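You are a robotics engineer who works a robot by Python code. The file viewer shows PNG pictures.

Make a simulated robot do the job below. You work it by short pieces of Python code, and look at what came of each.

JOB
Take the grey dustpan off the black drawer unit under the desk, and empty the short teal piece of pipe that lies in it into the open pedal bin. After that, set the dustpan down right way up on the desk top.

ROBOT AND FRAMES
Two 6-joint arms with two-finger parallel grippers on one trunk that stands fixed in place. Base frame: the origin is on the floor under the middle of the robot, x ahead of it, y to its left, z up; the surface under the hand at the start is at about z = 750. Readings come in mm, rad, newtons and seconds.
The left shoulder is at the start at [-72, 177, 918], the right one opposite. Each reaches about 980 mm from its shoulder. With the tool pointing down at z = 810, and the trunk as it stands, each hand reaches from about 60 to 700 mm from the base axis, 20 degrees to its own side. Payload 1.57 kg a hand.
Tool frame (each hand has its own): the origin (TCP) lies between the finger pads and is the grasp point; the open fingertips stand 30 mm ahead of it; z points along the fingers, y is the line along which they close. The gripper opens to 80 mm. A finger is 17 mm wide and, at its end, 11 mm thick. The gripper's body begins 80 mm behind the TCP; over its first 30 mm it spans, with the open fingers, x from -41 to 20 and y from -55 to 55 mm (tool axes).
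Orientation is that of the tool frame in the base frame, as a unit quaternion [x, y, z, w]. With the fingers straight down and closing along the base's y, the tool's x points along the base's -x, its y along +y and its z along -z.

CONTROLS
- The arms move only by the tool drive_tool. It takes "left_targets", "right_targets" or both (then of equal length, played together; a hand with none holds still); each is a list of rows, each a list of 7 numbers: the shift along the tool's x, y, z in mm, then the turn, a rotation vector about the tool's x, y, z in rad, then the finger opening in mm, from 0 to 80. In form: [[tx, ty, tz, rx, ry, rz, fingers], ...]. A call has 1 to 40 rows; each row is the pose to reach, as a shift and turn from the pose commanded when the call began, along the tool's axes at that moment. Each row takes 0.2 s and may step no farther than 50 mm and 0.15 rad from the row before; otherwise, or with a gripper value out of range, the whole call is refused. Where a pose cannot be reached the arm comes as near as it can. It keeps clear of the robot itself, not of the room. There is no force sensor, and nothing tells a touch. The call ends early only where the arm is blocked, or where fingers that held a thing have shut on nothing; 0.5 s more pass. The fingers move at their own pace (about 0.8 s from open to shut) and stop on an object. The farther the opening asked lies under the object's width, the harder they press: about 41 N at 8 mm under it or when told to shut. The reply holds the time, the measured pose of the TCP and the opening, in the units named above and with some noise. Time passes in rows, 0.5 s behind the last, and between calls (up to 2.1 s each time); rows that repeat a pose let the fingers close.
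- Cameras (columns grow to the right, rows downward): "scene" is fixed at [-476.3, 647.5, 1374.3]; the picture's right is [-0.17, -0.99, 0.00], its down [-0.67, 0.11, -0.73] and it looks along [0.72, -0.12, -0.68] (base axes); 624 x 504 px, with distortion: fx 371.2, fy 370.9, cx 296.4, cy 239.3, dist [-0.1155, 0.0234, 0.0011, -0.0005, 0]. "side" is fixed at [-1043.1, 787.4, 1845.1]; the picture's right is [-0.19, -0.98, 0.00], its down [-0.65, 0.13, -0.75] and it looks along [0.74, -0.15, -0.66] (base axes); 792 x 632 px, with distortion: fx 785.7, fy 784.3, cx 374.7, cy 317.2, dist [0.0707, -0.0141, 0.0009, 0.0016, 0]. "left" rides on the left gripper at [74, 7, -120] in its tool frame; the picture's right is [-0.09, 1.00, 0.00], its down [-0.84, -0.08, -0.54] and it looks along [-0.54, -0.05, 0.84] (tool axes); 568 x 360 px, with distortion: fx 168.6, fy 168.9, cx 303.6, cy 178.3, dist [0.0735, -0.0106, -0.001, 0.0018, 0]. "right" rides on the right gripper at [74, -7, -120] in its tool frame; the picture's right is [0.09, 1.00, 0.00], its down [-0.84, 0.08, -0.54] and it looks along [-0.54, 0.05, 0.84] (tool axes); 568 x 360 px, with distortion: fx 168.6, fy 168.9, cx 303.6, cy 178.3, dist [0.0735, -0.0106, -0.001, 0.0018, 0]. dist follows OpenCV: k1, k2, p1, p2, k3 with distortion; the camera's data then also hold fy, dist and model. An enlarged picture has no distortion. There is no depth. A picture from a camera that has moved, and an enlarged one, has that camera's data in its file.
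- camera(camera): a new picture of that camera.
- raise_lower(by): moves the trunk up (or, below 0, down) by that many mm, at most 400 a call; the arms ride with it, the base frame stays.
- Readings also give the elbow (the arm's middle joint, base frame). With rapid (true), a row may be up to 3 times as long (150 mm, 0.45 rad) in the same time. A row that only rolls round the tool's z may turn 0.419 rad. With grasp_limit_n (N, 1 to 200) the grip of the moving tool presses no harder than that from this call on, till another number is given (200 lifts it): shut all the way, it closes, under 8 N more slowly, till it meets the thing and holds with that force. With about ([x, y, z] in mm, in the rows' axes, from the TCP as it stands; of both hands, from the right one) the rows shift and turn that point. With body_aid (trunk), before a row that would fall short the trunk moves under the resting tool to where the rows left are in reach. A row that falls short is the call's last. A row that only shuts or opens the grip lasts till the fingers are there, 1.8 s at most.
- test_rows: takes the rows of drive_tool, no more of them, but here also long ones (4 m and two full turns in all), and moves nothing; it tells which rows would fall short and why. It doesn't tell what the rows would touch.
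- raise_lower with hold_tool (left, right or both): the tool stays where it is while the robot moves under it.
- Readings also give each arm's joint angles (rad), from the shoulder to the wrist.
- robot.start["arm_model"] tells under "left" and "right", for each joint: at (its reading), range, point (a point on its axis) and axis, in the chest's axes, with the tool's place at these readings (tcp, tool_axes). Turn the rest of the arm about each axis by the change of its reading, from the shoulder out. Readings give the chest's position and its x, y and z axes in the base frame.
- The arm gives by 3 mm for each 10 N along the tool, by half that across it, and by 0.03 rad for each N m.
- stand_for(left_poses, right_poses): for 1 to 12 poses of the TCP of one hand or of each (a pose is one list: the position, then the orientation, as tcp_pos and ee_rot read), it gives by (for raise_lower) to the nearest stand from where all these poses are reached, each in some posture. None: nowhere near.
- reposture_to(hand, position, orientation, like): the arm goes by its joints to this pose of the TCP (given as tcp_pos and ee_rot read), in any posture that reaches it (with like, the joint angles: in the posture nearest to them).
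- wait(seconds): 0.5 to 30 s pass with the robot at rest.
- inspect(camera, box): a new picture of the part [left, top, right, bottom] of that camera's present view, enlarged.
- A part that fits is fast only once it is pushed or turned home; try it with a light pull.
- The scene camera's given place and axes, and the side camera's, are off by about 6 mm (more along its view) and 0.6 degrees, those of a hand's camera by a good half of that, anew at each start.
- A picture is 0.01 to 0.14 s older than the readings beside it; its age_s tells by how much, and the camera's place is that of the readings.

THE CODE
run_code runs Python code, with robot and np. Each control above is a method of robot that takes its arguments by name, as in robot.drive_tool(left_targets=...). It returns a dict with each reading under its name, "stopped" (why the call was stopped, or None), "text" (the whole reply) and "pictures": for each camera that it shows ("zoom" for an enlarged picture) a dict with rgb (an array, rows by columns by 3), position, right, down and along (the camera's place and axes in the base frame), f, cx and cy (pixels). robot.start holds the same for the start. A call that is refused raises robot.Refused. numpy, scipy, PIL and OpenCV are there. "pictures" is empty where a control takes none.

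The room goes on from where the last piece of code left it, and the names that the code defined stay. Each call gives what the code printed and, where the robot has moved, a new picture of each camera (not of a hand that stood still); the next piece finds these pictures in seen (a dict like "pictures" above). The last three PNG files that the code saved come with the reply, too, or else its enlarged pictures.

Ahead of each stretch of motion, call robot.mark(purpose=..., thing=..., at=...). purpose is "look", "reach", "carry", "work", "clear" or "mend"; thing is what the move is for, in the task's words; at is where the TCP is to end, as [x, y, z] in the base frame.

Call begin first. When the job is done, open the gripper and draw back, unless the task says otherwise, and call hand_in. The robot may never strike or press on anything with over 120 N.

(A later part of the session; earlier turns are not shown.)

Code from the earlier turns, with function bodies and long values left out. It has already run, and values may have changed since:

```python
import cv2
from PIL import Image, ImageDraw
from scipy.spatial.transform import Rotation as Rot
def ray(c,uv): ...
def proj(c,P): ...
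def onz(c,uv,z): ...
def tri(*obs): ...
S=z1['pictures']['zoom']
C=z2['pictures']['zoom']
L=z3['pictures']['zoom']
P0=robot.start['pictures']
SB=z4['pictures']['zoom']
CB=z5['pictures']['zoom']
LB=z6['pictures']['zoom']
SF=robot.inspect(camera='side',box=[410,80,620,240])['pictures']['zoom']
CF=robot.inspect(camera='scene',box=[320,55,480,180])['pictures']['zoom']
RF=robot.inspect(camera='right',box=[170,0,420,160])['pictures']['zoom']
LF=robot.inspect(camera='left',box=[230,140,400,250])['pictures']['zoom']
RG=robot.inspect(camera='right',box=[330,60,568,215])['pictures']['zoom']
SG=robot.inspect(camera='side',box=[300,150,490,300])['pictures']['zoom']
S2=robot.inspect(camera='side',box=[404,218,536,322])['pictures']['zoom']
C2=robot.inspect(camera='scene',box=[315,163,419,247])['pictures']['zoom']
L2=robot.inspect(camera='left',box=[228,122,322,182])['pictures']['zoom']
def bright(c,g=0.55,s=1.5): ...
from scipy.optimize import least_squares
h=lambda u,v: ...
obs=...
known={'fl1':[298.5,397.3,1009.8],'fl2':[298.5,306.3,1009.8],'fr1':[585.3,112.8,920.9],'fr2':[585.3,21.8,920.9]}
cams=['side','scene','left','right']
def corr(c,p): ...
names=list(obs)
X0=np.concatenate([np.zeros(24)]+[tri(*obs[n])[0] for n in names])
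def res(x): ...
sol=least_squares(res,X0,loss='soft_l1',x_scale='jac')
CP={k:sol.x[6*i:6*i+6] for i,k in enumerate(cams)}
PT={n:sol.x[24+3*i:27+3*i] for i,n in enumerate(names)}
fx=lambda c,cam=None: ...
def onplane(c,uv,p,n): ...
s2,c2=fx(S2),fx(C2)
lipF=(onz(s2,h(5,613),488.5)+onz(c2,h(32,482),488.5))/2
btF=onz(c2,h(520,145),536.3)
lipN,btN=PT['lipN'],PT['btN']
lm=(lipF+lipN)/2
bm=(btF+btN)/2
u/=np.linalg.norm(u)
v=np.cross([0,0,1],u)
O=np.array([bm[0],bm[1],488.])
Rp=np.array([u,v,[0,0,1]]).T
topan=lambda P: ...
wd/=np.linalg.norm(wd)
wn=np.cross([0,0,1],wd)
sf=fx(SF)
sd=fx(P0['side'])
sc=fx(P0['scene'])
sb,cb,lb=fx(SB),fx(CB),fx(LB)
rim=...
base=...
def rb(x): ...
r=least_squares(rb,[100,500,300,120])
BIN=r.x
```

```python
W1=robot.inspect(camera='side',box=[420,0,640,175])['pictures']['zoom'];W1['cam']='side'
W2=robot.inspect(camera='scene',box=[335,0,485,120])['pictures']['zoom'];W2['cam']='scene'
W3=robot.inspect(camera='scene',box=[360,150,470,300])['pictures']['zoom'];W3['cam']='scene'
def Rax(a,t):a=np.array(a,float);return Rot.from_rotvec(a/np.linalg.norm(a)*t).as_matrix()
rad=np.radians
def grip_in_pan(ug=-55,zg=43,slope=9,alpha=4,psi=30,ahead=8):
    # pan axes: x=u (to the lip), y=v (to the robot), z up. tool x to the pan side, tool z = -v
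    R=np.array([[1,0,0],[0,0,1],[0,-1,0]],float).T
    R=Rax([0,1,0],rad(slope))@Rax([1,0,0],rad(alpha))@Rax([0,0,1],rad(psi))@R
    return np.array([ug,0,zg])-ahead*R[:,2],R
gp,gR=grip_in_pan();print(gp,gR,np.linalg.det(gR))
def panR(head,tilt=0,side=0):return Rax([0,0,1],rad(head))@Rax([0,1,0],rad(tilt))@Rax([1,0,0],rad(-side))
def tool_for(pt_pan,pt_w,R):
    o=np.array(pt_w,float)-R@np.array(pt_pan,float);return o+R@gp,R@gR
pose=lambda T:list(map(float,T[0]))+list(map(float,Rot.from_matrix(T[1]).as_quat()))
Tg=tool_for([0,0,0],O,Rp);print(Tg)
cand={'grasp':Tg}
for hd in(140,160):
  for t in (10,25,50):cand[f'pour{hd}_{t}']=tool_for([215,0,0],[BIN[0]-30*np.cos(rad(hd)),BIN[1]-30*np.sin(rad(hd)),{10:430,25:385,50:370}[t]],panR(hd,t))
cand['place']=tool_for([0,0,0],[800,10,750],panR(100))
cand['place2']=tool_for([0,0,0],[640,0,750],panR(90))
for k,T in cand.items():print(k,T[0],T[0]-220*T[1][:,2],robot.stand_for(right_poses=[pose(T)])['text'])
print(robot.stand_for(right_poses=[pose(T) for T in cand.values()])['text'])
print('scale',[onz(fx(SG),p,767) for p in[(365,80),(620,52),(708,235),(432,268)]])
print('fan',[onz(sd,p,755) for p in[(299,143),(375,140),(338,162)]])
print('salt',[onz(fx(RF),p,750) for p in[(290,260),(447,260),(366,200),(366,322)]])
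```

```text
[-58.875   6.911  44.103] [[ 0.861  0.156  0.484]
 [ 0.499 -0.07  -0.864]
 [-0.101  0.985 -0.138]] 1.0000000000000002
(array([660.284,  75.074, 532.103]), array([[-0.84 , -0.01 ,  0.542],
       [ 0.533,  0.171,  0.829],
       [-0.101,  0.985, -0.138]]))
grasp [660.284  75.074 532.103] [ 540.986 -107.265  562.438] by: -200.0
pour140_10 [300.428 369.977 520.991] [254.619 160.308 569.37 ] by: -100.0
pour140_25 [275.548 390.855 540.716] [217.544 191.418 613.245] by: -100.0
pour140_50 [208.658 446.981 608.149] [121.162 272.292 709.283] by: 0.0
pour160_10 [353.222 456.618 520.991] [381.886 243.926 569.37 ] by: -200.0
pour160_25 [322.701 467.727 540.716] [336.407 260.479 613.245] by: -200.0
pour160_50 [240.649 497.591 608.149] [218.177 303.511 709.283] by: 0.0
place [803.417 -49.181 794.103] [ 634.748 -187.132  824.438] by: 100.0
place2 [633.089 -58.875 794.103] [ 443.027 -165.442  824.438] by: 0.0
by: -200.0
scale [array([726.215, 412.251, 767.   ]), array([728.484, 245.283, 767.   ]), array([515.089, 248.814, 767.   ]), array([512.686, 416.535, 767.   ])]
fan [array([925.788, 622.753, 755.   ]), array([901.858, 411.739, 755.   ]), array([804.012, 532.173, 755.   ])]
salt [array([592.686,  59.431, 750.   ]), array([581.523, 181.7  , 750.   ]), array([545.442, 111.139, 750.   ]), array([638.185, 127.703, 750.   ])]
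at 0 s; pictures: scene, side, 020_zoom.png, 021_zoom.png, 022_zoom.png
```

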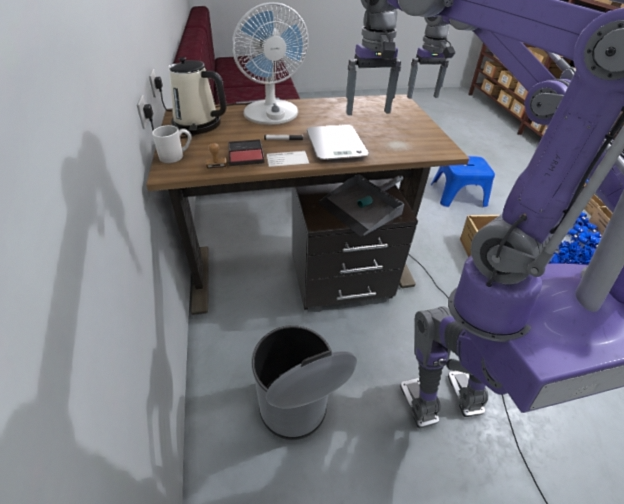

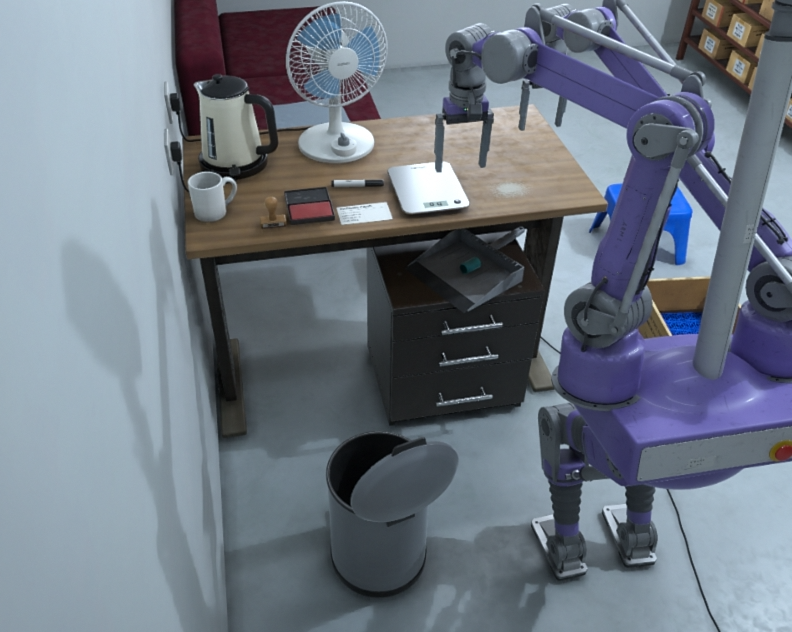

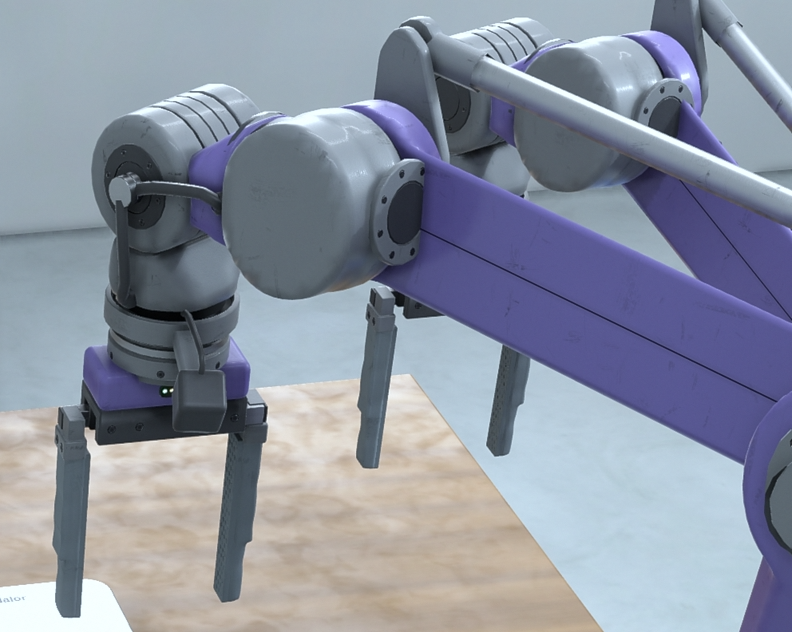

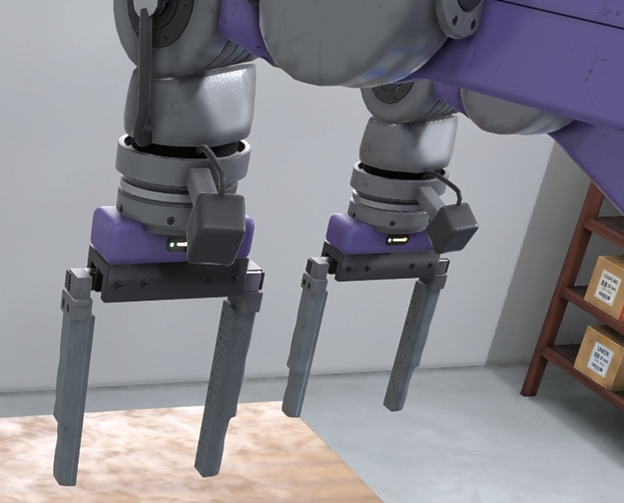

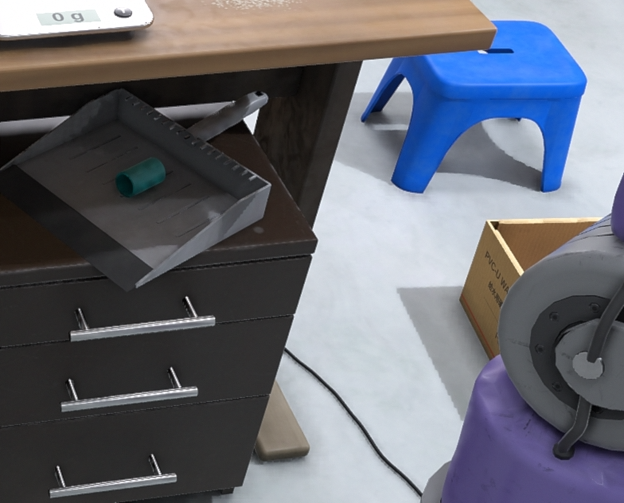

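```python
AM=robot.start['arm_model']['right']
L1,L2_,L3=343.2,316.75,100.0
q0=np.array(AM['at']);Pj=np.array(AM['point']);Aj=np.array(AM['axis']);T0=np.array(AM['tool_axes']).T
L4=np.linalg.norm(np.array(AM['tcp'])-Pj[5]);print(L4)
# tool axes with all wrist joints and yaw at zero
Rz0=Rax([0,0,-1],-q0[0])@Rax(Aj[4],-q0[4])@Rax(Aj[5],-q0[5])@Rax(Aj[6],-q0[6])@T0;print(Rz0)
def ik(T,chest,flip=False):
    cp,cR=chest;p=cR.T@(T[0]-cp);R=cR.T@T[1]
    w=p-L4*R[:,2]-Pj[1];yaw=np.arctan2(w[1],w[0]);r=np.hypot(w[0],w[1])-L3;d=np.hypot(r,w[2]);a=np.arctan2(r,w[2])
    j2=a-np.arccos(np.clip((L1**2+d*d-L2_**2)/(2*L1*d),-1,1));j4=a+np.arccos(np.clip((L2_**2+d*d-L1**2)/(2*L2_*d),-1,1))
    M=Rax([0,0,1],-yaw)@R@Rz0.T
    e=Rot.from_matrix(M).as_euler('XYX');j5,j6,j7=e[0],e[1],-e[2]
    hd=np.array([np.cos(yaw),np.sin(yaw),0]);el=Pj[1]+L1*(np.sin(j2)*hd+np.cos(j2)*np.array([0,0,1]));wb=Pj[1]+w-L3*hd
    return np.array([-yaw,j2,j4,j5,j6,j7]),d,cp+cR@el,cp+cR@wb
chest_of=lambda r:(np.array(r['chest position']),np.array(r['chest axes']).T)
T_of=lambda r:(np.array(r['right_tcp_pos']),Rot.from_quat(r['right_ee_rot']).as_matrix())
ch0=chest_of(robot.start);print(ik(T_of(robot.start),ch0))
for nm,ch in(('now',ch0),('-100 guess',(np.array([-90,0,825.]),Rax([0,1,0],rad(19)))),('-200 guess',(np.array([-75,0,725.]),Rax([0,1,0],rad(27))))):
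    print(nm)
    for k,T in cand.items():print(' ',k,*ik(T,ch))
for dz in(0,20,40,60,80,100,140):print(dz,robot.stand_for(right_poses=[pose((Tg[0]+[0,0,dz],Tg[1]))])['text'],ik((Tg[0]+[0,0,dz],Tg[1]),ch0)[:2])
w3=fx(W3)
print('leg',[onplane(w3,p,[715,0,0],[1,0,0]) for p in[(362,62),(326,66),(314,225)]],onplane(w3,(268,92),[0,-45,0],[0,1,0]))
print('beam',onplane(w3,(200,102),[735,0,0],[1,0,0]))
print('box',tri((sc,(468,215)),(fx(P0['right']),(191,48)),(fx(P0['left']),(191,130))))
```

```text
220.0476539297795
[[ 0.  0.  1.]
 [-0.  1. -0.]
 [-1. -0.  0.]]
(array([-0.385,  0.965,  0.999, -0.067,  1.401, -0.391]), np.float64(659.8541141774995), array([ 220.345,  -70.834, 1064.011]), array([ 494.206,   29.299, 1187.752]))
now
  grasp [-0.103  1.631  2.335  1.522  0.875  0.223] 619.6257662194259 [ 259.116 -141.37   837.13 ] [ 443.183 -117.675  580.429]
  pour140_10 [-0.719  1.5    2.921  1.26   0.623  0.184] 500.6016076410677 [185.392  48.729 896.406] [180.665  94.356 582.985]
  pour140_25 [-0.824  1.39   2.938  0.943  0.49   0.116] 472.15262154559156 [164.325  71.035 938.518] [150.801 117.934 625.542]
  pour140_50 [-1.1    1.173  2.862 -0.165  0.395 -0.619] 438.6890618361465 [  92.803  105.187 1024.106] [ 76.614 183.098 717.506]
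  pour160_10 [-0.689  1.669  2.375  1.28   0.992  0.282] 619.2545392279011 [180.796  40.482 838.504] [306.068 180.234 583.335]
  pour160_25 [-0.763  1.495  2.496  1.114  0.863  0.387] 579.0824684839591 [175.735  59.631 900.128] [265.366 191.316 626.339]
  pour160_50 [-0.978  1.211  2.62   0.666  0.584  0.339] 503.31198005422306 [ 126.179   89.572 1005.447] [163.247 220.533 719.422]
  place [0.015 1.152 1.908 1.576 0.692 0.221] 613.5047548513234 [ 261.408 -181.395  999.661] [ 536.421 -185.715  842.54 ]
  place2 [-0.021  0.745  2.493  1.616  0.484  0.23 ] 424.00739288205733 [ 202.154 -171.791 1125.386] [ 344.695 -167.642  842.539]
-100 guess
  grasp [-0.106  1.108  2.239  1.631  0.874  0.417] 557.3837077352796 [ 276.974 -144.153  860.812] [ 446.937 -117.872  594.819]
  pour140_10 [-0.727  1.058  2.794  1.314  0.585  0.37 ] 427.2096475983806 [204.553  22.097 901.546] [183.933  93.835 593.716]
  pour140_25 [-0.84   0.963  2.779  0.984  0.42   0.284] 406.59010381061336 [179.931  33.191 939.41 ] [154.435 116.898 634.987]
  pour140_50 [-1.138  0.8    2.654 -0.442  0.344 -0.772] 396.50394418382666 [ 113.811   46.809 1007.83 ] [ 81.498 181.469 722.956]
  pour160_10 [-0.7    1.195  2.312  1.258  0.948  0.411] 559.8154915347781 [210.281  29.037 854.751] [309.563 179.473 594.285]
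  pour160_25 [-0.78   1.068  2.369  1.09   0.8    0.506] 525.2603985759529 [194.42   34.758 902.125] [269.167 190.133 636.415]
  pour160_50 [-1.014  0.842  2.419  0.57   0.497  0.374] 465.6822419352032 [140.777  40.755 987.199] [168.179 218.59  726.519]
  place [0.016 0.77  1.605 1.755 0.708 0.452] 603.3204585247635 [ 244.462 -180.45   970.399] [ 540.172 -185.551  856.997]
  place2 [-0.023  0.291  2.085  1.885  0.51   0.54 ] 412.30896260150894 [ 138.475 -174.288 1094.047] [ 348.46  -167.813  856.992]
-200 guess
  grasp [-0.116  0.661  2.015  1.732  0.879  0.598] 514.6291225524817 [ 261.163 -152.134  857.8  ] [ 452.462 -118.919  607.536]
  pour140_10 [-0.789  0.632  2.568  1.358  0.5    0.533] 374.77177342151464 [204.671 -32.769 893.369] [191.843  89.286 601.361]
  pour140_25 [-0.918  0.554  2.526  0.953  0.305  0.367] 364.74362340527756 [181.926 -33.262 921.738] [163.409 111.937 640.837]
  pour140_50 [-1.244  0.473  2.385 -0.883  0.369 -1.104] 381.3181431309831 [135.093 -28.375 960.767] [ 92.583 177.531 723.857]
  pour160_10 [-0.754  0.802  2.136  1.228  0.863  0.514] 518.8069574916095 [220.296  -7.655 842.208] [316.942 175.423 602.474]
  pour160_25 [-0.846  0.698  2.159  1.045  0.696  0.583] 491.74652413934524 [201.425 -11.6   879.35 ] [277.315 185.593 643.371]
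  pour160_50 [-1.11   0.53   2.164  0.329  0.394  0.242] 451.9579527282972 [154.889 -21.327 940.298] [178.55  213.901 729.493]
  place [0.019 0.482 1.227 1.909 0.747 0.654] 614.732967216807 [ 231.502 -179.615  910.138] [ 545.627 -185.267  869.835]
  place2 [-0.029 -0.087  1.628  2.1    0.562  0.794] 432.3554175940157 [  80.515 -177.455 1029.5  ] [ 353.922 -168.346  869.824]
0 by: -200.0 (array([-0.103,  1.631,  2.335,  1.522,  0.875,  0.223]), np.float64(619.6257662194259))
20 by: -200.0 (array([-0.104,  1.561,  2.354,  1.522,  0.874,  0.223]), np.float64(608.9192008973931))
40 by: -200.0 (array([-0.105,  1.496,  2.366,  1.522,  0.874,  0.223]), np.float64(598.6894933692337))
60 by: -200.0 (array([-0.105,  1.435,  2.372,  1.522,  0.873,  0.223]), np.float64(588.9614912854768))
80 by: -200.0 (array([-0.106,  1.376,  2.373,  1.522,  0.872,  0.223]), np.float64(579.7604494551997))
100 by: -200.0 (array([-0.106,  1.319,  2.37 ,  1.522,  0.872,  0.223]), np.float64(571.1118369920563))
140 by: -200.0 (array([-0.108,  1.211,  2.352,  1.522,  0.871,  0.223]), np.float64(555.5734548818523))
leg [array([ 715.   , -109.538,  565.527]), array([715.   , -62.695, 564.165]), array([ 715.   , -110.889,  303.045])] [809.556 -45.    466.18 ]
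beam [735.     84.023 512.66 ]
box (array([ 468.06 , -190.002,  466.121]), [30.7, 64.5, 86.4])
at 0 s; pictures: scene, side
```

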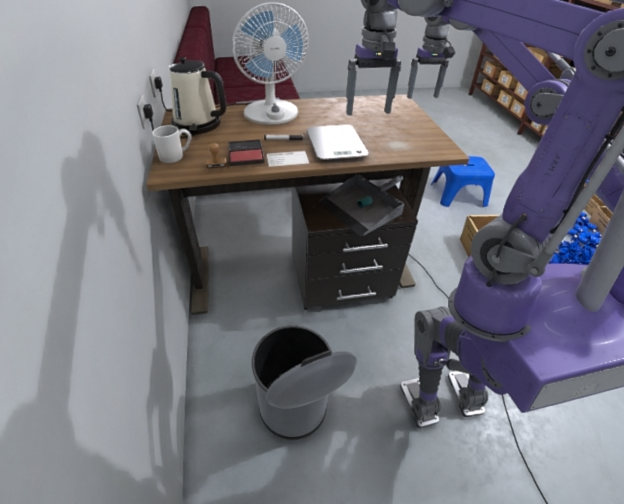

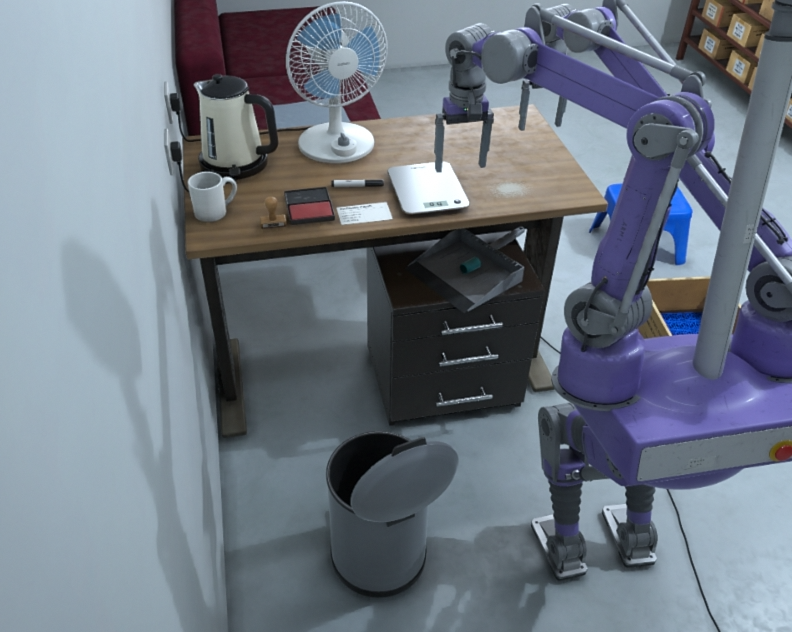

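```python
_ik=ik
def ik(T,chest):
    q,d,e,w=_ik(T,chest);q[5]*=-1;return q,d,e,w
def rows_from(Tc,Ts,ws):
    if np.isscalar(ws):ws=[ws]*len(Ts)
    return [list(map(float,np.r_[Tc[1].T@(T[0]-Tc[0]),Rot.from_matrix(Tc[1].T@T[1]).as_rotvec(),w])) for T,w in zip(Ts,ws)]
Tc=(np.array([585.3,67.3,950.9]),np.diag([-1.,1,-1]))
Ta=(np.array([480,-30,880.]),Tg[1]);Tb=(np.array([420,-100,800.]),Tg[1]);Tb2=(np.array([440,-130,650.]),Tg[1]);Tpre=(Tg[0]-110*Tg[1][:,2],Tg[1])
for T in (Ta,Tb,Tb2,Tpre,Tg):print(T[0],*ik(T,ch0))
print(robot.test_rows(right_targets=rows_from(Tc,[Ta,Tb,Tb2,Tpre,Tg],45))['text'])
print(robot.test_rows(right_targets=rows_from(Tc,[Ta,(Tg[0]+[0,0,140],Tg[1]),(Tg[0]+[0,0,80],Tg[1]),(Tg[0]+[0,0,40],Tg[1]),Tg],45))['text'])
print(robot.test_rows(right_targets=rows_from(Tc,[Ta,cand['place2'],cand['place']],45))['text'])
```

```text
[480. -30. 880.] [ 0.083  0.392  2.468  1.528  1.061 -0.233] 336.1331153855284 [ 113.801 -187.715 1207.488] [ 262.693 -204.098  928.382]
[ 420. -100.  800.] [ 0.269  0.613  2.821  1.531  1.247 -0.242] 297.7877726397376 [ 165.824 -229.307 1160.883] [ 205.884 -255.814  847.785]
[ 440. -130.  650.] [ 0.306  1.118  3.009  1.532  1.284 -0.243] 386.94145000523633 [ 244.45  -269.677 1013.608] [ 226.903 -282.311  697.586]
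[600.635 -16.095 547.27 ] [ 0.036  1.47   2.593  1.527  1.014 -0.231] 558.8348364360545 [ 269.637 -189.023  891.379] [ 383.061 -194.922  595.681]
[660.284  75.074 532.103] [-0.103  1.631  2.335  1.522  0.875 -0.223] 619.6257662194259 [ 259.116 -141.37   837.13 ] [ 443.183 -117.675  580.429]
right hand would fall short: row 3, 4, 5 (row 3: joint 3 at its end (1 is at the shoulder); short by 97.0 mm and 0.0 rad; the last pose is in reach with the trunk moved by -50.0 mm; with body_aid the robot looks for a place from which the rows are in reach)
right hand would fall short: row 4, 5 (row 4: joint 2 at its end (1 is at the shoulder); short by 6.0 mm and 0.0 rad; the last pose is in reach with the trunk moved by -50.0 mm; with body_aid the robot looks for a place from which the rows are in reach)
every row is in reach
at 0 s; pictures: scene, side
```

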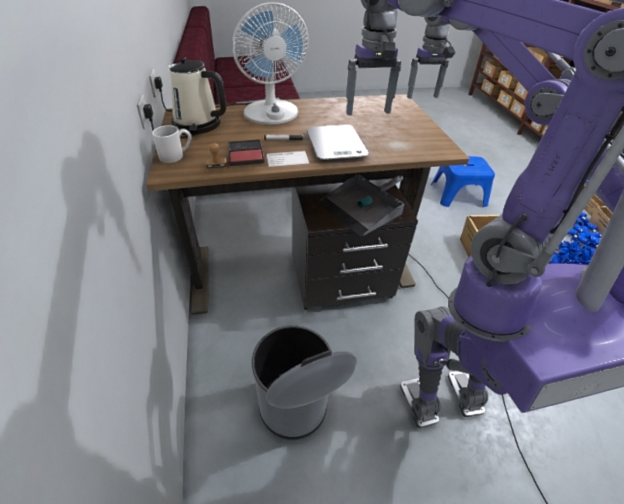

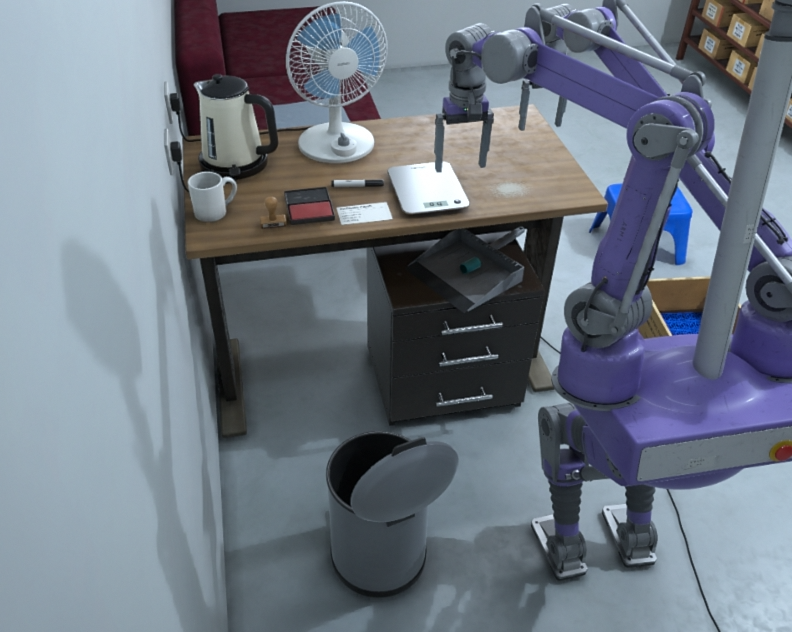

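```python
from scipy.spatial.transform import Slerp
from math import comb
def bez(pts,s):
    n=len(pts)-1;return sum(comb(n,i)*s**i*(1-s)**(n-i)*np.array(p,float) for i,p in enumerate(pts))
def ease(n):t=np.arange(1,n+1)/n;return (1-np.cos(np.pi*t))/2
def slerp(Ra,Rb,s):return Ra@Rot.from_rotvec(s*Rot.from_matrix(Ra.T@Rb).as_rotvec()).as_matrix()
def steps(Tc,Ts):
    A=[Tc]+Ts;return max(np.linalg.norm(a[0]-b[0]) for a,b in zip(A,A[1:])),max(Rot.from_matrix(a[1].T@b[1]).magnitude() for a,b in zip(A,A[1:]))
def go(Ts,w,**k):
    global Tc,last
    last=robot.drive_tool(right_targets=rows_from(Tc,Ts,w),**k);Tc=Ts[-1];M=T_of(last)
    print(last['text']);print('err',M[0]-Tc[0],Rot.from_matrix(M[1]@Tc[1].T).as_rotvec());return last
n=16
Ts=[(bez([Tc[0],[545,-150,900],[535,-170,790]],s),slerp(Tc[1],Tg[1],s)) for s in ease(n)]
ws=[80-32*s for s in ease(n)]
print(steps(Tc,Ts))
for T in Ts:print(T[0],*ik(T,ch0)[:2])
t=robot.test_rows(right_targets=rows_from(Tc,Ts,ws));print(t['text'])
```

```text
(np.float64(31.251934934510743), 0.14596656870381156)
[584.528  63.143 949.917] [-0.376  0.873  1.096 -0.057  1.392  0.384] 655.8632238661943
[582.276  51.045 946.94 ] [-0.349  0.763  1.206 -0.02   1.364  0.362] 643.8342428019414
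[578.723  32.079 941.902] [-0.303  0.656  1.311  0.044  1.323  0.321] 624.9312274233534
[574.146   7.886 934.724] [-0.24   0.558  1.413  0.137  1.276  0.26 ] 600.7207594311818
[568.886 -19.532 925.36 ] [-0.162  0.476  1.515  0.259  1.233  0.179] 573.1198306913966
[563.309 -48.046 913.848] [-0.075  0.416  1.62   0.408  1.205  0.083] 544.1848196259916
[557.77  -75.65  900.358] [ 0.017  0.384  1.732  0.575  1.198 -0.016] 515.9218231398984
[ 552.575 -100.675  885.225] [ 0.104  0.382  1.851  0.746  1.213 -0.103] 490.132222039408
[ 547.957 -121.945  868.968] [ 0.18   0.409  1.975  0.912  1.24  -0.169] 468.26772851415296
[ 544.06  -138.857  852.274] [ 0.24   0.461  2.099  1.063  1.27  -0.211] 451.26968938104244
[ 540.94  -151.369  835.969] [ 0.284  0.529  2.215  1.198  1.295 -0.233] 439.42153802094447
[ 538.579 -159.911  820.951] [ 0.312  0.602  2.317  1.314  1.31  -0.242] 432.29605628676603
[ 536.9   -165.228  808.119] [ 0.328  0.67   2.399  1.407  1.317 -0.245] 428.869311731564
[ 535.805 -168.192  798.288] [ 0.336  0.725  2.458  1.476  1.319 -0.245] 427.79863911646896
[ 535.195 -169.597  792.108] [ 0.339  0.76   2.493  1.518  1.318 -0.245] 427.78180344102003
[ 535. -170.  790.] [ 0.339  0.773  2.505  1.532  1.317 -0.245] 427.88819211383003
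every row is in reach
at 0 s; pictures: scene, side
```

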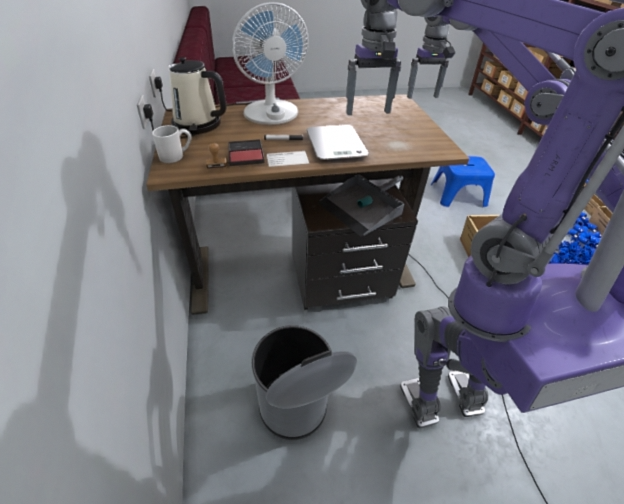

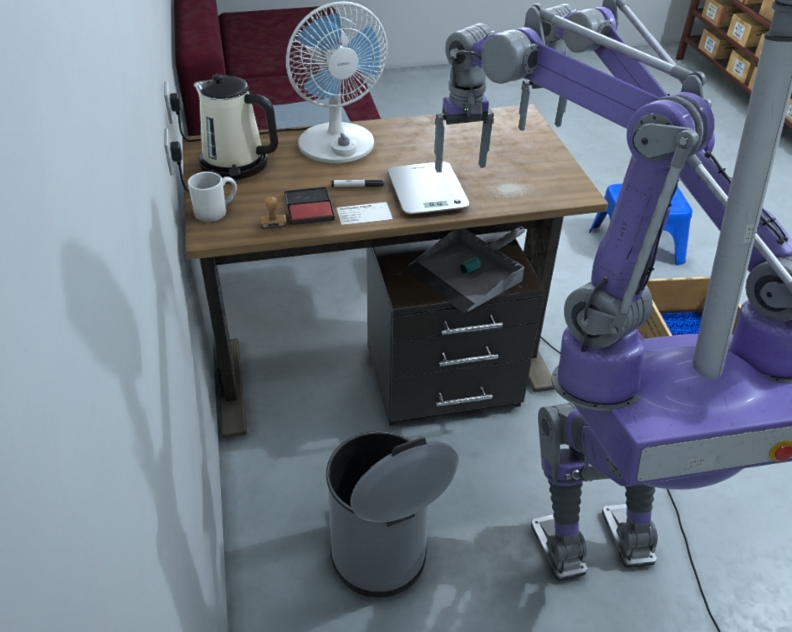

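```python
robot.mark(purpose='reach',thing='grey dustpan',at=[float(x) for x in Tg[0]])
r=go(Ts,ws)
if r['stopped'] is None and np.linalg.norm(T_of(r)[0]-Tc[0])<6:
    last=robot.raise_lower(by=-130);print(last['text'])
```

```text
time: 3.6
left_tcp_pos: [298.5, 351.9, 1039.8]
left_ee_rot: [0.0, 1.0, 0.0, 0.0]
left_width: 80.0
left_joint angles: [0.527, -0.178, 0.0, 1.363, 0.093, 1.414, -0.532]
left_elbow: [-61.6, 145.9, 1259.4]
right_tcp_pos: [535.5, -169.7, 790.7]
right_ee_rot: [0.178, 0.732, 0.619, 0.219]
right_width: 48.0
right_joint angles: [0.339, 0.768, 0.0, 2.505, 1.534, 1.318, -0.244]
right_elbow: [194.3, -255.3, 1123.4]
right joints allow a turn about the tool's z of: [3.142, -2.618]
trunk travel left (down, up): [-201.0, 126.0]
chest position: [-101.9, -0.3, 924.7]
chest axes: [[0.9835, 0.0, -0.181], [0.0, 1.0, -0.0001], [0.181, 0.0, 0.9835]]
err [0.5 0.3 0.7] [ 0.001 -0.     0.001]
time: 5.8
left_tcp_pos: [298.3, 352.2, 910.0]
left_ee_rot: [0.0, 1.0, 0.0, 0.0]
left_width: 80.0
left_joint angles: [0.564, -0.225, 0.0, 1.3, 0.126, 1.375, -0.576]
left_elbow: [-56.9, 136.7, 1125.0]
right_tcp_pos: [533.7, -169.4, 660.7]
right_ee_rot: [0.178, 0.733, 0.619, 0.219]
right_width: 48.0
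right_joint angles: [0.342, 0.7, 0.0, 2.45, 1.56, 1.319, -0.293]
right_elbow: [195.6, -249.8, 994.7]
trunk travel left (down, up): [-71.0, 256.0]
chest position: [-97.3, -0.3, 793.1]
chest axes: [[0.9734, 0.0, -0.229], [0.0, 1.0, 0.0], [0.229, 0.0, 0.9734]]
at 6 s; pictures: scene, right, left, side
```

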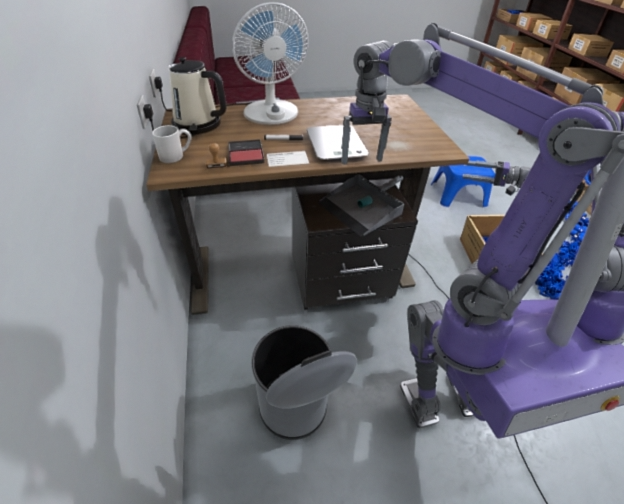

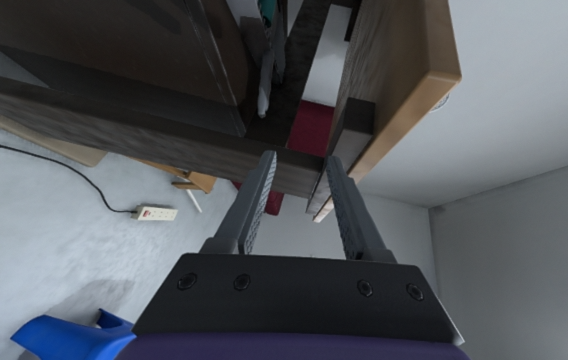

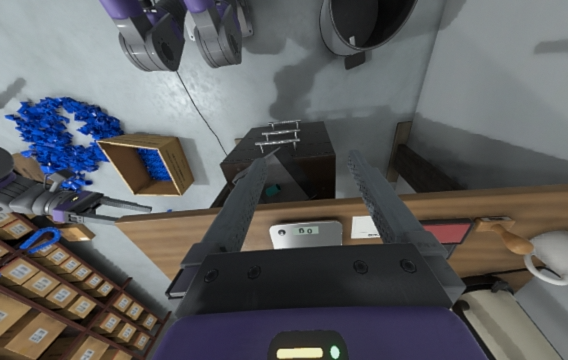

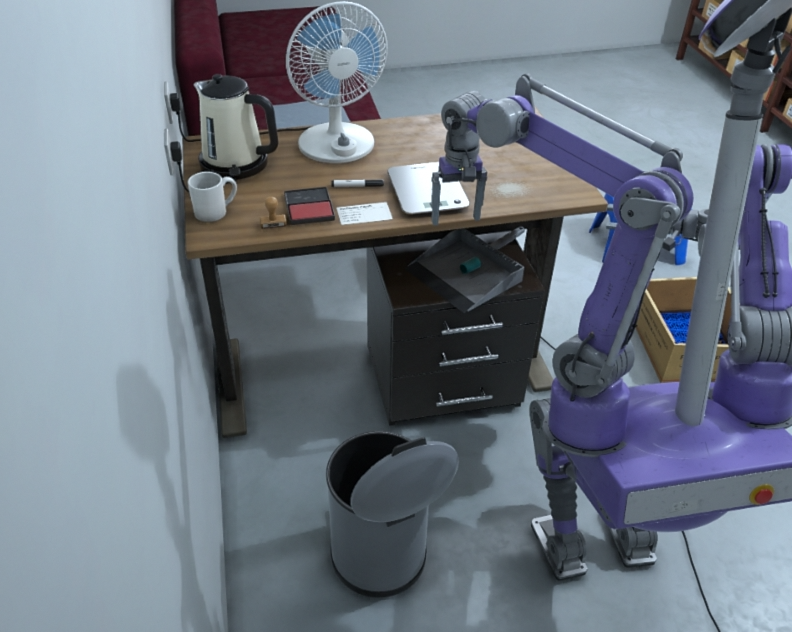

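```python
ch1=chest_of(last)
# hand-camera corrections, kept in tool axes
Rs=np.diag([-1.,1,-1])
def fxh(c,R,hand='right'):
    p=CP[hand];return corr(c,np.r_[R@Rs.T@p[:3],R@Rs.T@p[3:]])
Tc=(np.array([533.7,-169.6,660.4]),Tg[1])
R1=fxh(robot.inspect(camera='right',box=[170,0,410,150])['pictures']['zoom'],Tg[1])
Lq=fxh(robot.inspect(camera='left',box=[210,130,340,215])['pictures']['zoom'],Rs,'left')
Rfull=fxh(seen['right'],Tg[1])
pan_lines=[[(215,121,0),(215,-121,0),(0,-121,0),(0,121,0),(215,121,0)],[(203,121,3),(51,121,48),(0,121,48),(0,-121,48),(51,-121,48),(203,-121,3)],[(0,121,0),(0,121,48)],[(0,-121,0),(0,-121,48)],[(0,0,34.3),(-55,0,43),(-128,0,54.6)]]
def overlay(c,o,R,name,s=2,g=0.5,extra=()):
    im=Image.fromarray(bright(c,g,s));d=ImageDraw.Draw(im)
    for ln in pan_lines:
        P=np.array(ln,float)@R.T+o
        Q=np.concatenate([np.linspace(a,b,12) for a,b in zip(P,P[1:])])
        dd=Q-c['position'];Q=Q[dd@c['along']/np.linalg.norm(dd,axis=1)>0.45]
        if len(Q)>1:
            for p in (proj(c,Q)+.5)*s-.5:d.ellipse([p[0]-1,p[1]-1,p[0]+1,p[1]+1],fill='red')
    for P in extra:
        p=(proj(c,P)[0]+.5)*s-.5;d.ellipse([p[0]-2,p[1]-2,p[0]+2,p[1]+2],fill='yellow')
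    im.save(name)
overlay(R1,O,Rp,'a.png');overlay(Lq,O,Rp,'b.png');overlay(Rfull,O,Rp,'c.png')
for k,T in cand.items():print(' ',k,*ik(T,ch1))
```

```text
grasp [-0.108  1.162  2.316  1.558  0.87  -0.286] 553.4266197436812 [ 267.93  -143.065  847.227] [ 444.15  -118.047  585.224]
  pour140_10 [-0.747  1.069  2.837  1.265  0.586 -0.23 ] 419.0867201079699 [184.534  27.676 896.267] [183.199  92.286 586.187]
  pour140_25 [-0.859  0.963  2.805  0.918  0.443 -0.128] 399.818706771338 [155.893  36.429 934.896] [153.939 115.65  628.227]
  pour140_50 [-1.148  0.772  2.638 -0.334  0.387  0.755] 393.6794016989169 [  83.741   41.538 1003.053] [ 81.236 181.039 718.695]
  pour160_10 [-0.712  1.22   2.366  1.268  0.96  -0.317] 554.7369445582248 [196.436  33.622 845.259] [308.169 178.553 586.73 ]
  pour160_25 [-0.79   1.087  2.409  1.096  0.824 -0.412] 521.2094768783918 [176.607  38.884 892.717] [267.873 189.401 629.389]
  pour160_50 [-1.018  0.841  2.422  0.598  0.539 -0.308] 464.4783090722674 [114.976  40.716 978.349] [167.058 218.355 721.33 ]
  place [ 0.015  0.859  1.653  1.635  0.695 -0.297] 608.5980467338447 [ 236.096 -180.847  945.071] [ 537.345 -185.643  847.34 ]
  place2 [-0.023  0.357  2.127  1.707  0.487 -0.335] 418.3406254109556 [ 122.244 -174.095 1071.786] [ 345.645 -167.804  847.336]
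at 6 s; pictures: a.png, b.png, c.png
```

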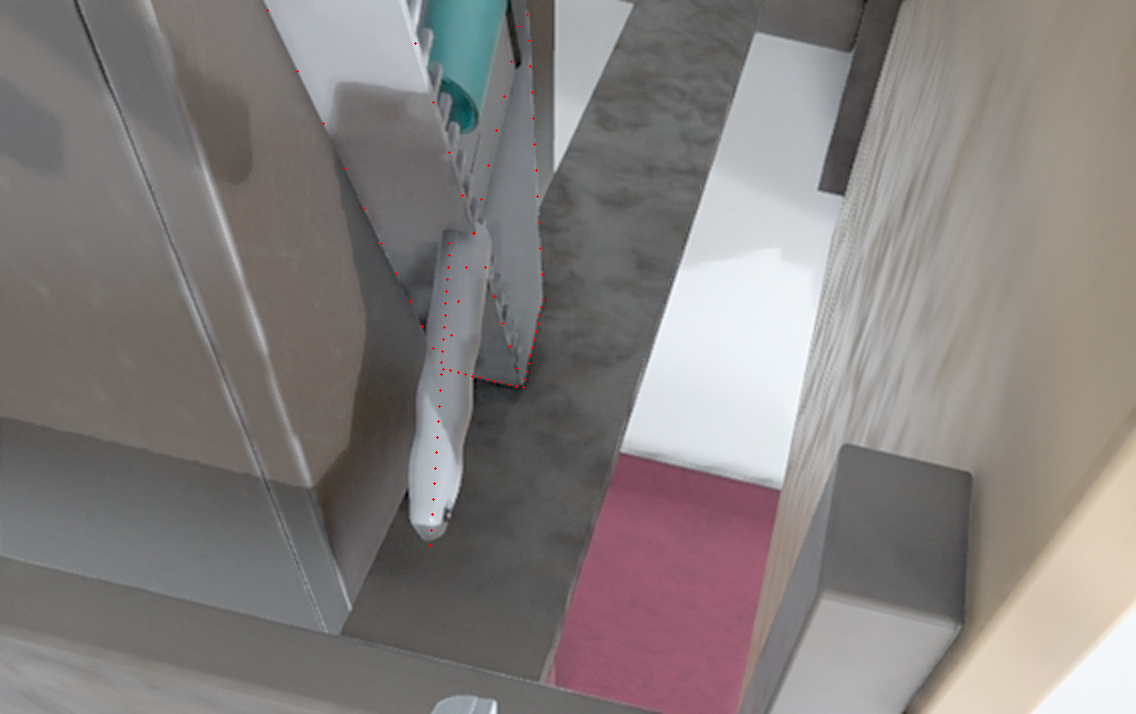

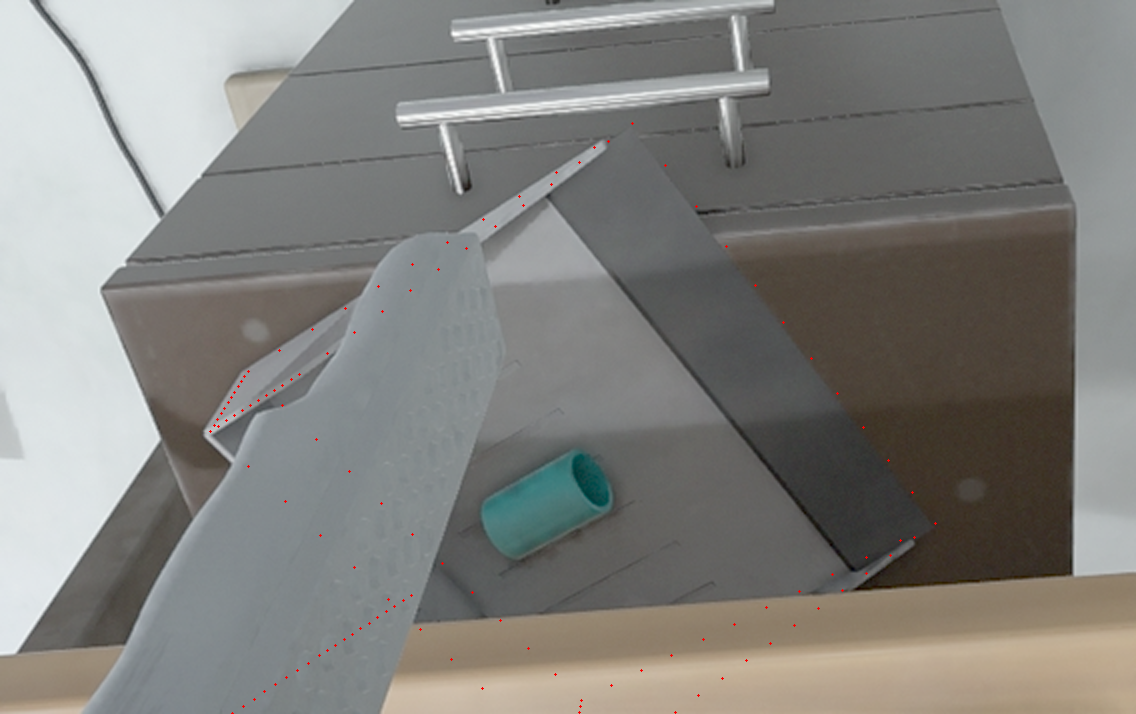

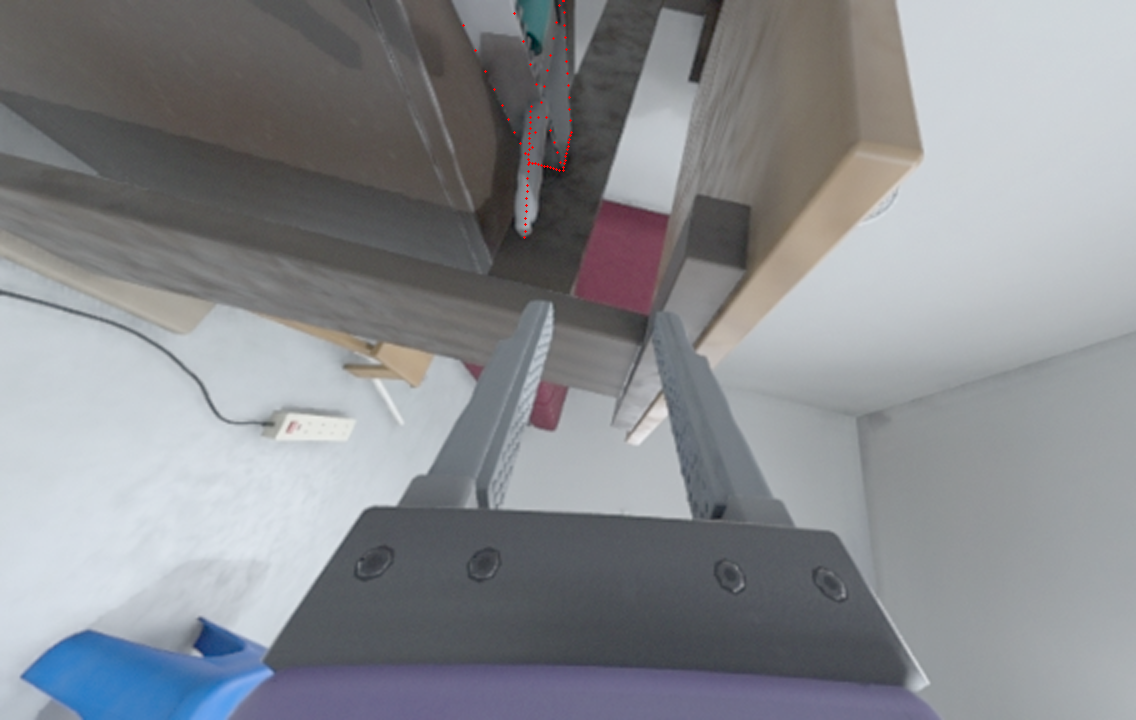

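```python
for a,b in(((443,233),(490,235)),((431,300),(484,305)),((423,365),(476,370)),((414,420),(470,425)),((409,480),(461,483))):
    pa,pb=topan(onplane(R1,h(*a),O,v)),topan(onplane(R1,h(*b),O,v));print(pa,pb,(pa+pb)/2,np.linalg.norm(pa-pb))
print('hole',tri((R1,h(449,513)),(s2,h(1402,128)),(c2,h(1019,165))))
b1=onz(R1,h(971,473),725);b2=onz(R1,h(963,627),725);print('bar',b1,b2,onplane(R1,h(820,593),b2,[1,0,0]))
print('leg',[onplane(Rfull,h(*p),[0,b2[1],0],[0,1,0]) for p in[(480,305),(640,340),(470,360)]])
gp,gR=grip_in_pan(ug=-58,zg=46,slope=7,alpha=4,psi=30,ahead=6);Tg=tool_for([0,0,0],O,Rp)
Tpre=(Tg[0]-80*Tg[1][:,2],Tg[1]);print(Tg[0],Tpre[0])
n=11
Ts=[(bez([Tc[0],[540,-160,590],Tpre[0]-80*Tg[1][:,2],Tpre[0]],s),slerp(Tc[1],Tg[1],s)) for s in ease(n)]
for T in Ts:print(T[0],*ik(T,ch1))
print(steps(Tc,Ts))
```

```text
[ 3.841 -0.    30.367] [ 7.47  -0.    50.597] [ 5.655 -0.    40.482] 20.553020657332155
[-24.913  -0.     31.53 ] [-21.896   0.     54.691] [-23.404  -0.     43.111] 23.356075470253266
[-52.676   0.     34.235] [-49.61   0.    57.48] [-51.143   0.     45.858] 23.44604600925969
[-76.552  -0.     35.577] [-73.151   0.     60.188] [-74.851  -0.     47.882] 24.844357344992964
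[-102.3     -0.      39.138] [-98.404  -0.     61.908] [-100.352   -0.      50.523] 23.101182943014678
hole (array([690.998,  30.261, 548.558]), [0.9, 0.4, 0.6])
bar [560.249 -36.438 725.   ] [558.932 -89.012 725.   ] [558.932 -88.924 690.923]
leg [array([670.977, -89.012, 541.206]), array([664.485, -89.012, 683.279]), array([821.223, -89.012, 488.219])]
[662.767  74.048 534.725] [619.553   7.422 544.397]
[ 534.12  -168.906  656.165] [ 0.34   0.711  2.463  1.561  1.317 -0.292] 423.06866237181066 [ 197.013 -251.623  990.957] [ 323.014 -317.948  708.025]
[ 535.756 -165.653  644.284] [ 0.332  0.743  2.484  1.562  1.309 -0.29 ] 425.953444926294 [ 203.53  -252.504  981.889] [ 324.406 -315.554  695.988]
[ 539.526 -157.127  626.991] [ 0.312  0.79   2.511  1.563  1.29  -0.288] 430.87169303770645 [ 213.104 -251.688  968.199] [ 327.611 -308.992  678.492]
[ 546.345 -140.939  607.297] [ 0.277  0.844  2.536  1.565  1.256 -0.284] 437.9834896871378 [ 224.246 -246.974  951.775] [ 333.499 -296.261  658.586]
[ 556.551 -116.822  588.198] [ 0.227  0.898  2.55   1.567  1.207 -0.281] 447.5354706911315 [ 235.381 -237.324  934.654] [ 342.564 -277.074  639.261]
[569.577 -87.259 571.975] [ 0.169  0.947  2.55   1.57   1.15  -0.277] 459.5610524328407 [ 245.098 -223.676  918.519] [ 354.537 -253.363  622.77 ]
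[584.    -56.628 559.813] [ 0.111  0.989  2.533  1.572  1.093 -0.274] 473.3150315754819 [ 252.526 -208.585  904.454] [ 368.234 -228.595  610.283]
[597.914 -29.479 551.792] [ 0.061  1.024  2.506  1.575  1.045 -0.272] 487.09046533058927 [ 257.551 -194.906  893.041] [ 381.789 -206.453  601.91 ]
[609.405  -9.026 547.2  ] [ 0.026  1.049  2.478  1.576  1.01  -0.27 ] 498.74573275752584 [ 260.596 -184.593  884.624] [ 393.168 -189.635  597.005]
[616.936   3.333 545.017] [ 0.005  1.065  2.458  1.578  0.989 -0.269] 506.4623186443944 [ 262.185 -178.406  879.457] [ 400.693 -179.41   594.607]
[619.553   7.422 544.397] [-0.002  1.07   2.45   1.578  0.982 -0.269] 509.14976577450676 [ 262.674 -176.37   877.715] [ 403.318 -176.015  593.911]
(np.float64(36.14982442966363), 0.0049677250046241345)
at 6 s; pictures: none, as the robot has not moved
```

```python
robot.mark(purpose='reach',thing='grey dustpan',at=[float(x) for x in Tg[0]])
r=go(Ts,44)
R2=fxh(robot.inspect(camera='right',box=[190,20,420,200])['pictures']['zoom'],Tg[1])
ex=[Tg[0]+Tg[1]@np.array([0,y,z]) for y in(-22,22) for z in (-30,0,6,30)]
overlay(R2,O,Rp,'a.png',extra=ex)
c=fx(robot.inspect(camera='scene',box=[340,150,470,250])['pictures']['zoom'],'scene');overlay(c,O,Rp,'b.png',s=1.5,extra=ex)
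```

```text
time: 8.4
left_tcp_pos: [297.8, 352.1, 910.1]
left_ee_rot: [0.0, 1.0, 0.0, 0.0]
left_width: 80.0
left_joint angles: [0.564, -0.227, 0.0, 1.302, 0.126, 1.375, -0.576]
left_elbow: [-54.9, 132.9, 1126.2]
right_tcp_pos: [619.1, 8.5, 545.6]
right_ee_rot: [0.187, 0.725, 0.63, 0.208]
right_width: 43.9
right_joint angles: [0.0, 1.07, 0.0, 2.447, 1.58, 0.988, -0.265]
right_elbow: [263.8, -176.3, 878.6]
right joints allow a turn about the tool's z of: [3.142, -2.618]
trunk travel left (down, up): [-71.0, 256.0]
chest position: [-97.4, -0.3, 793.0]
chest axes: [[0.9734, 0.0, -0.229], [0.0, 1.0, 0.0], [0.229, 0.0, 0.9734]]
err [-0.453  1.078  1.203] [0.003 0.004 0.003]
at 8 s; pictures: scene, right, side, a.png, b.png
```

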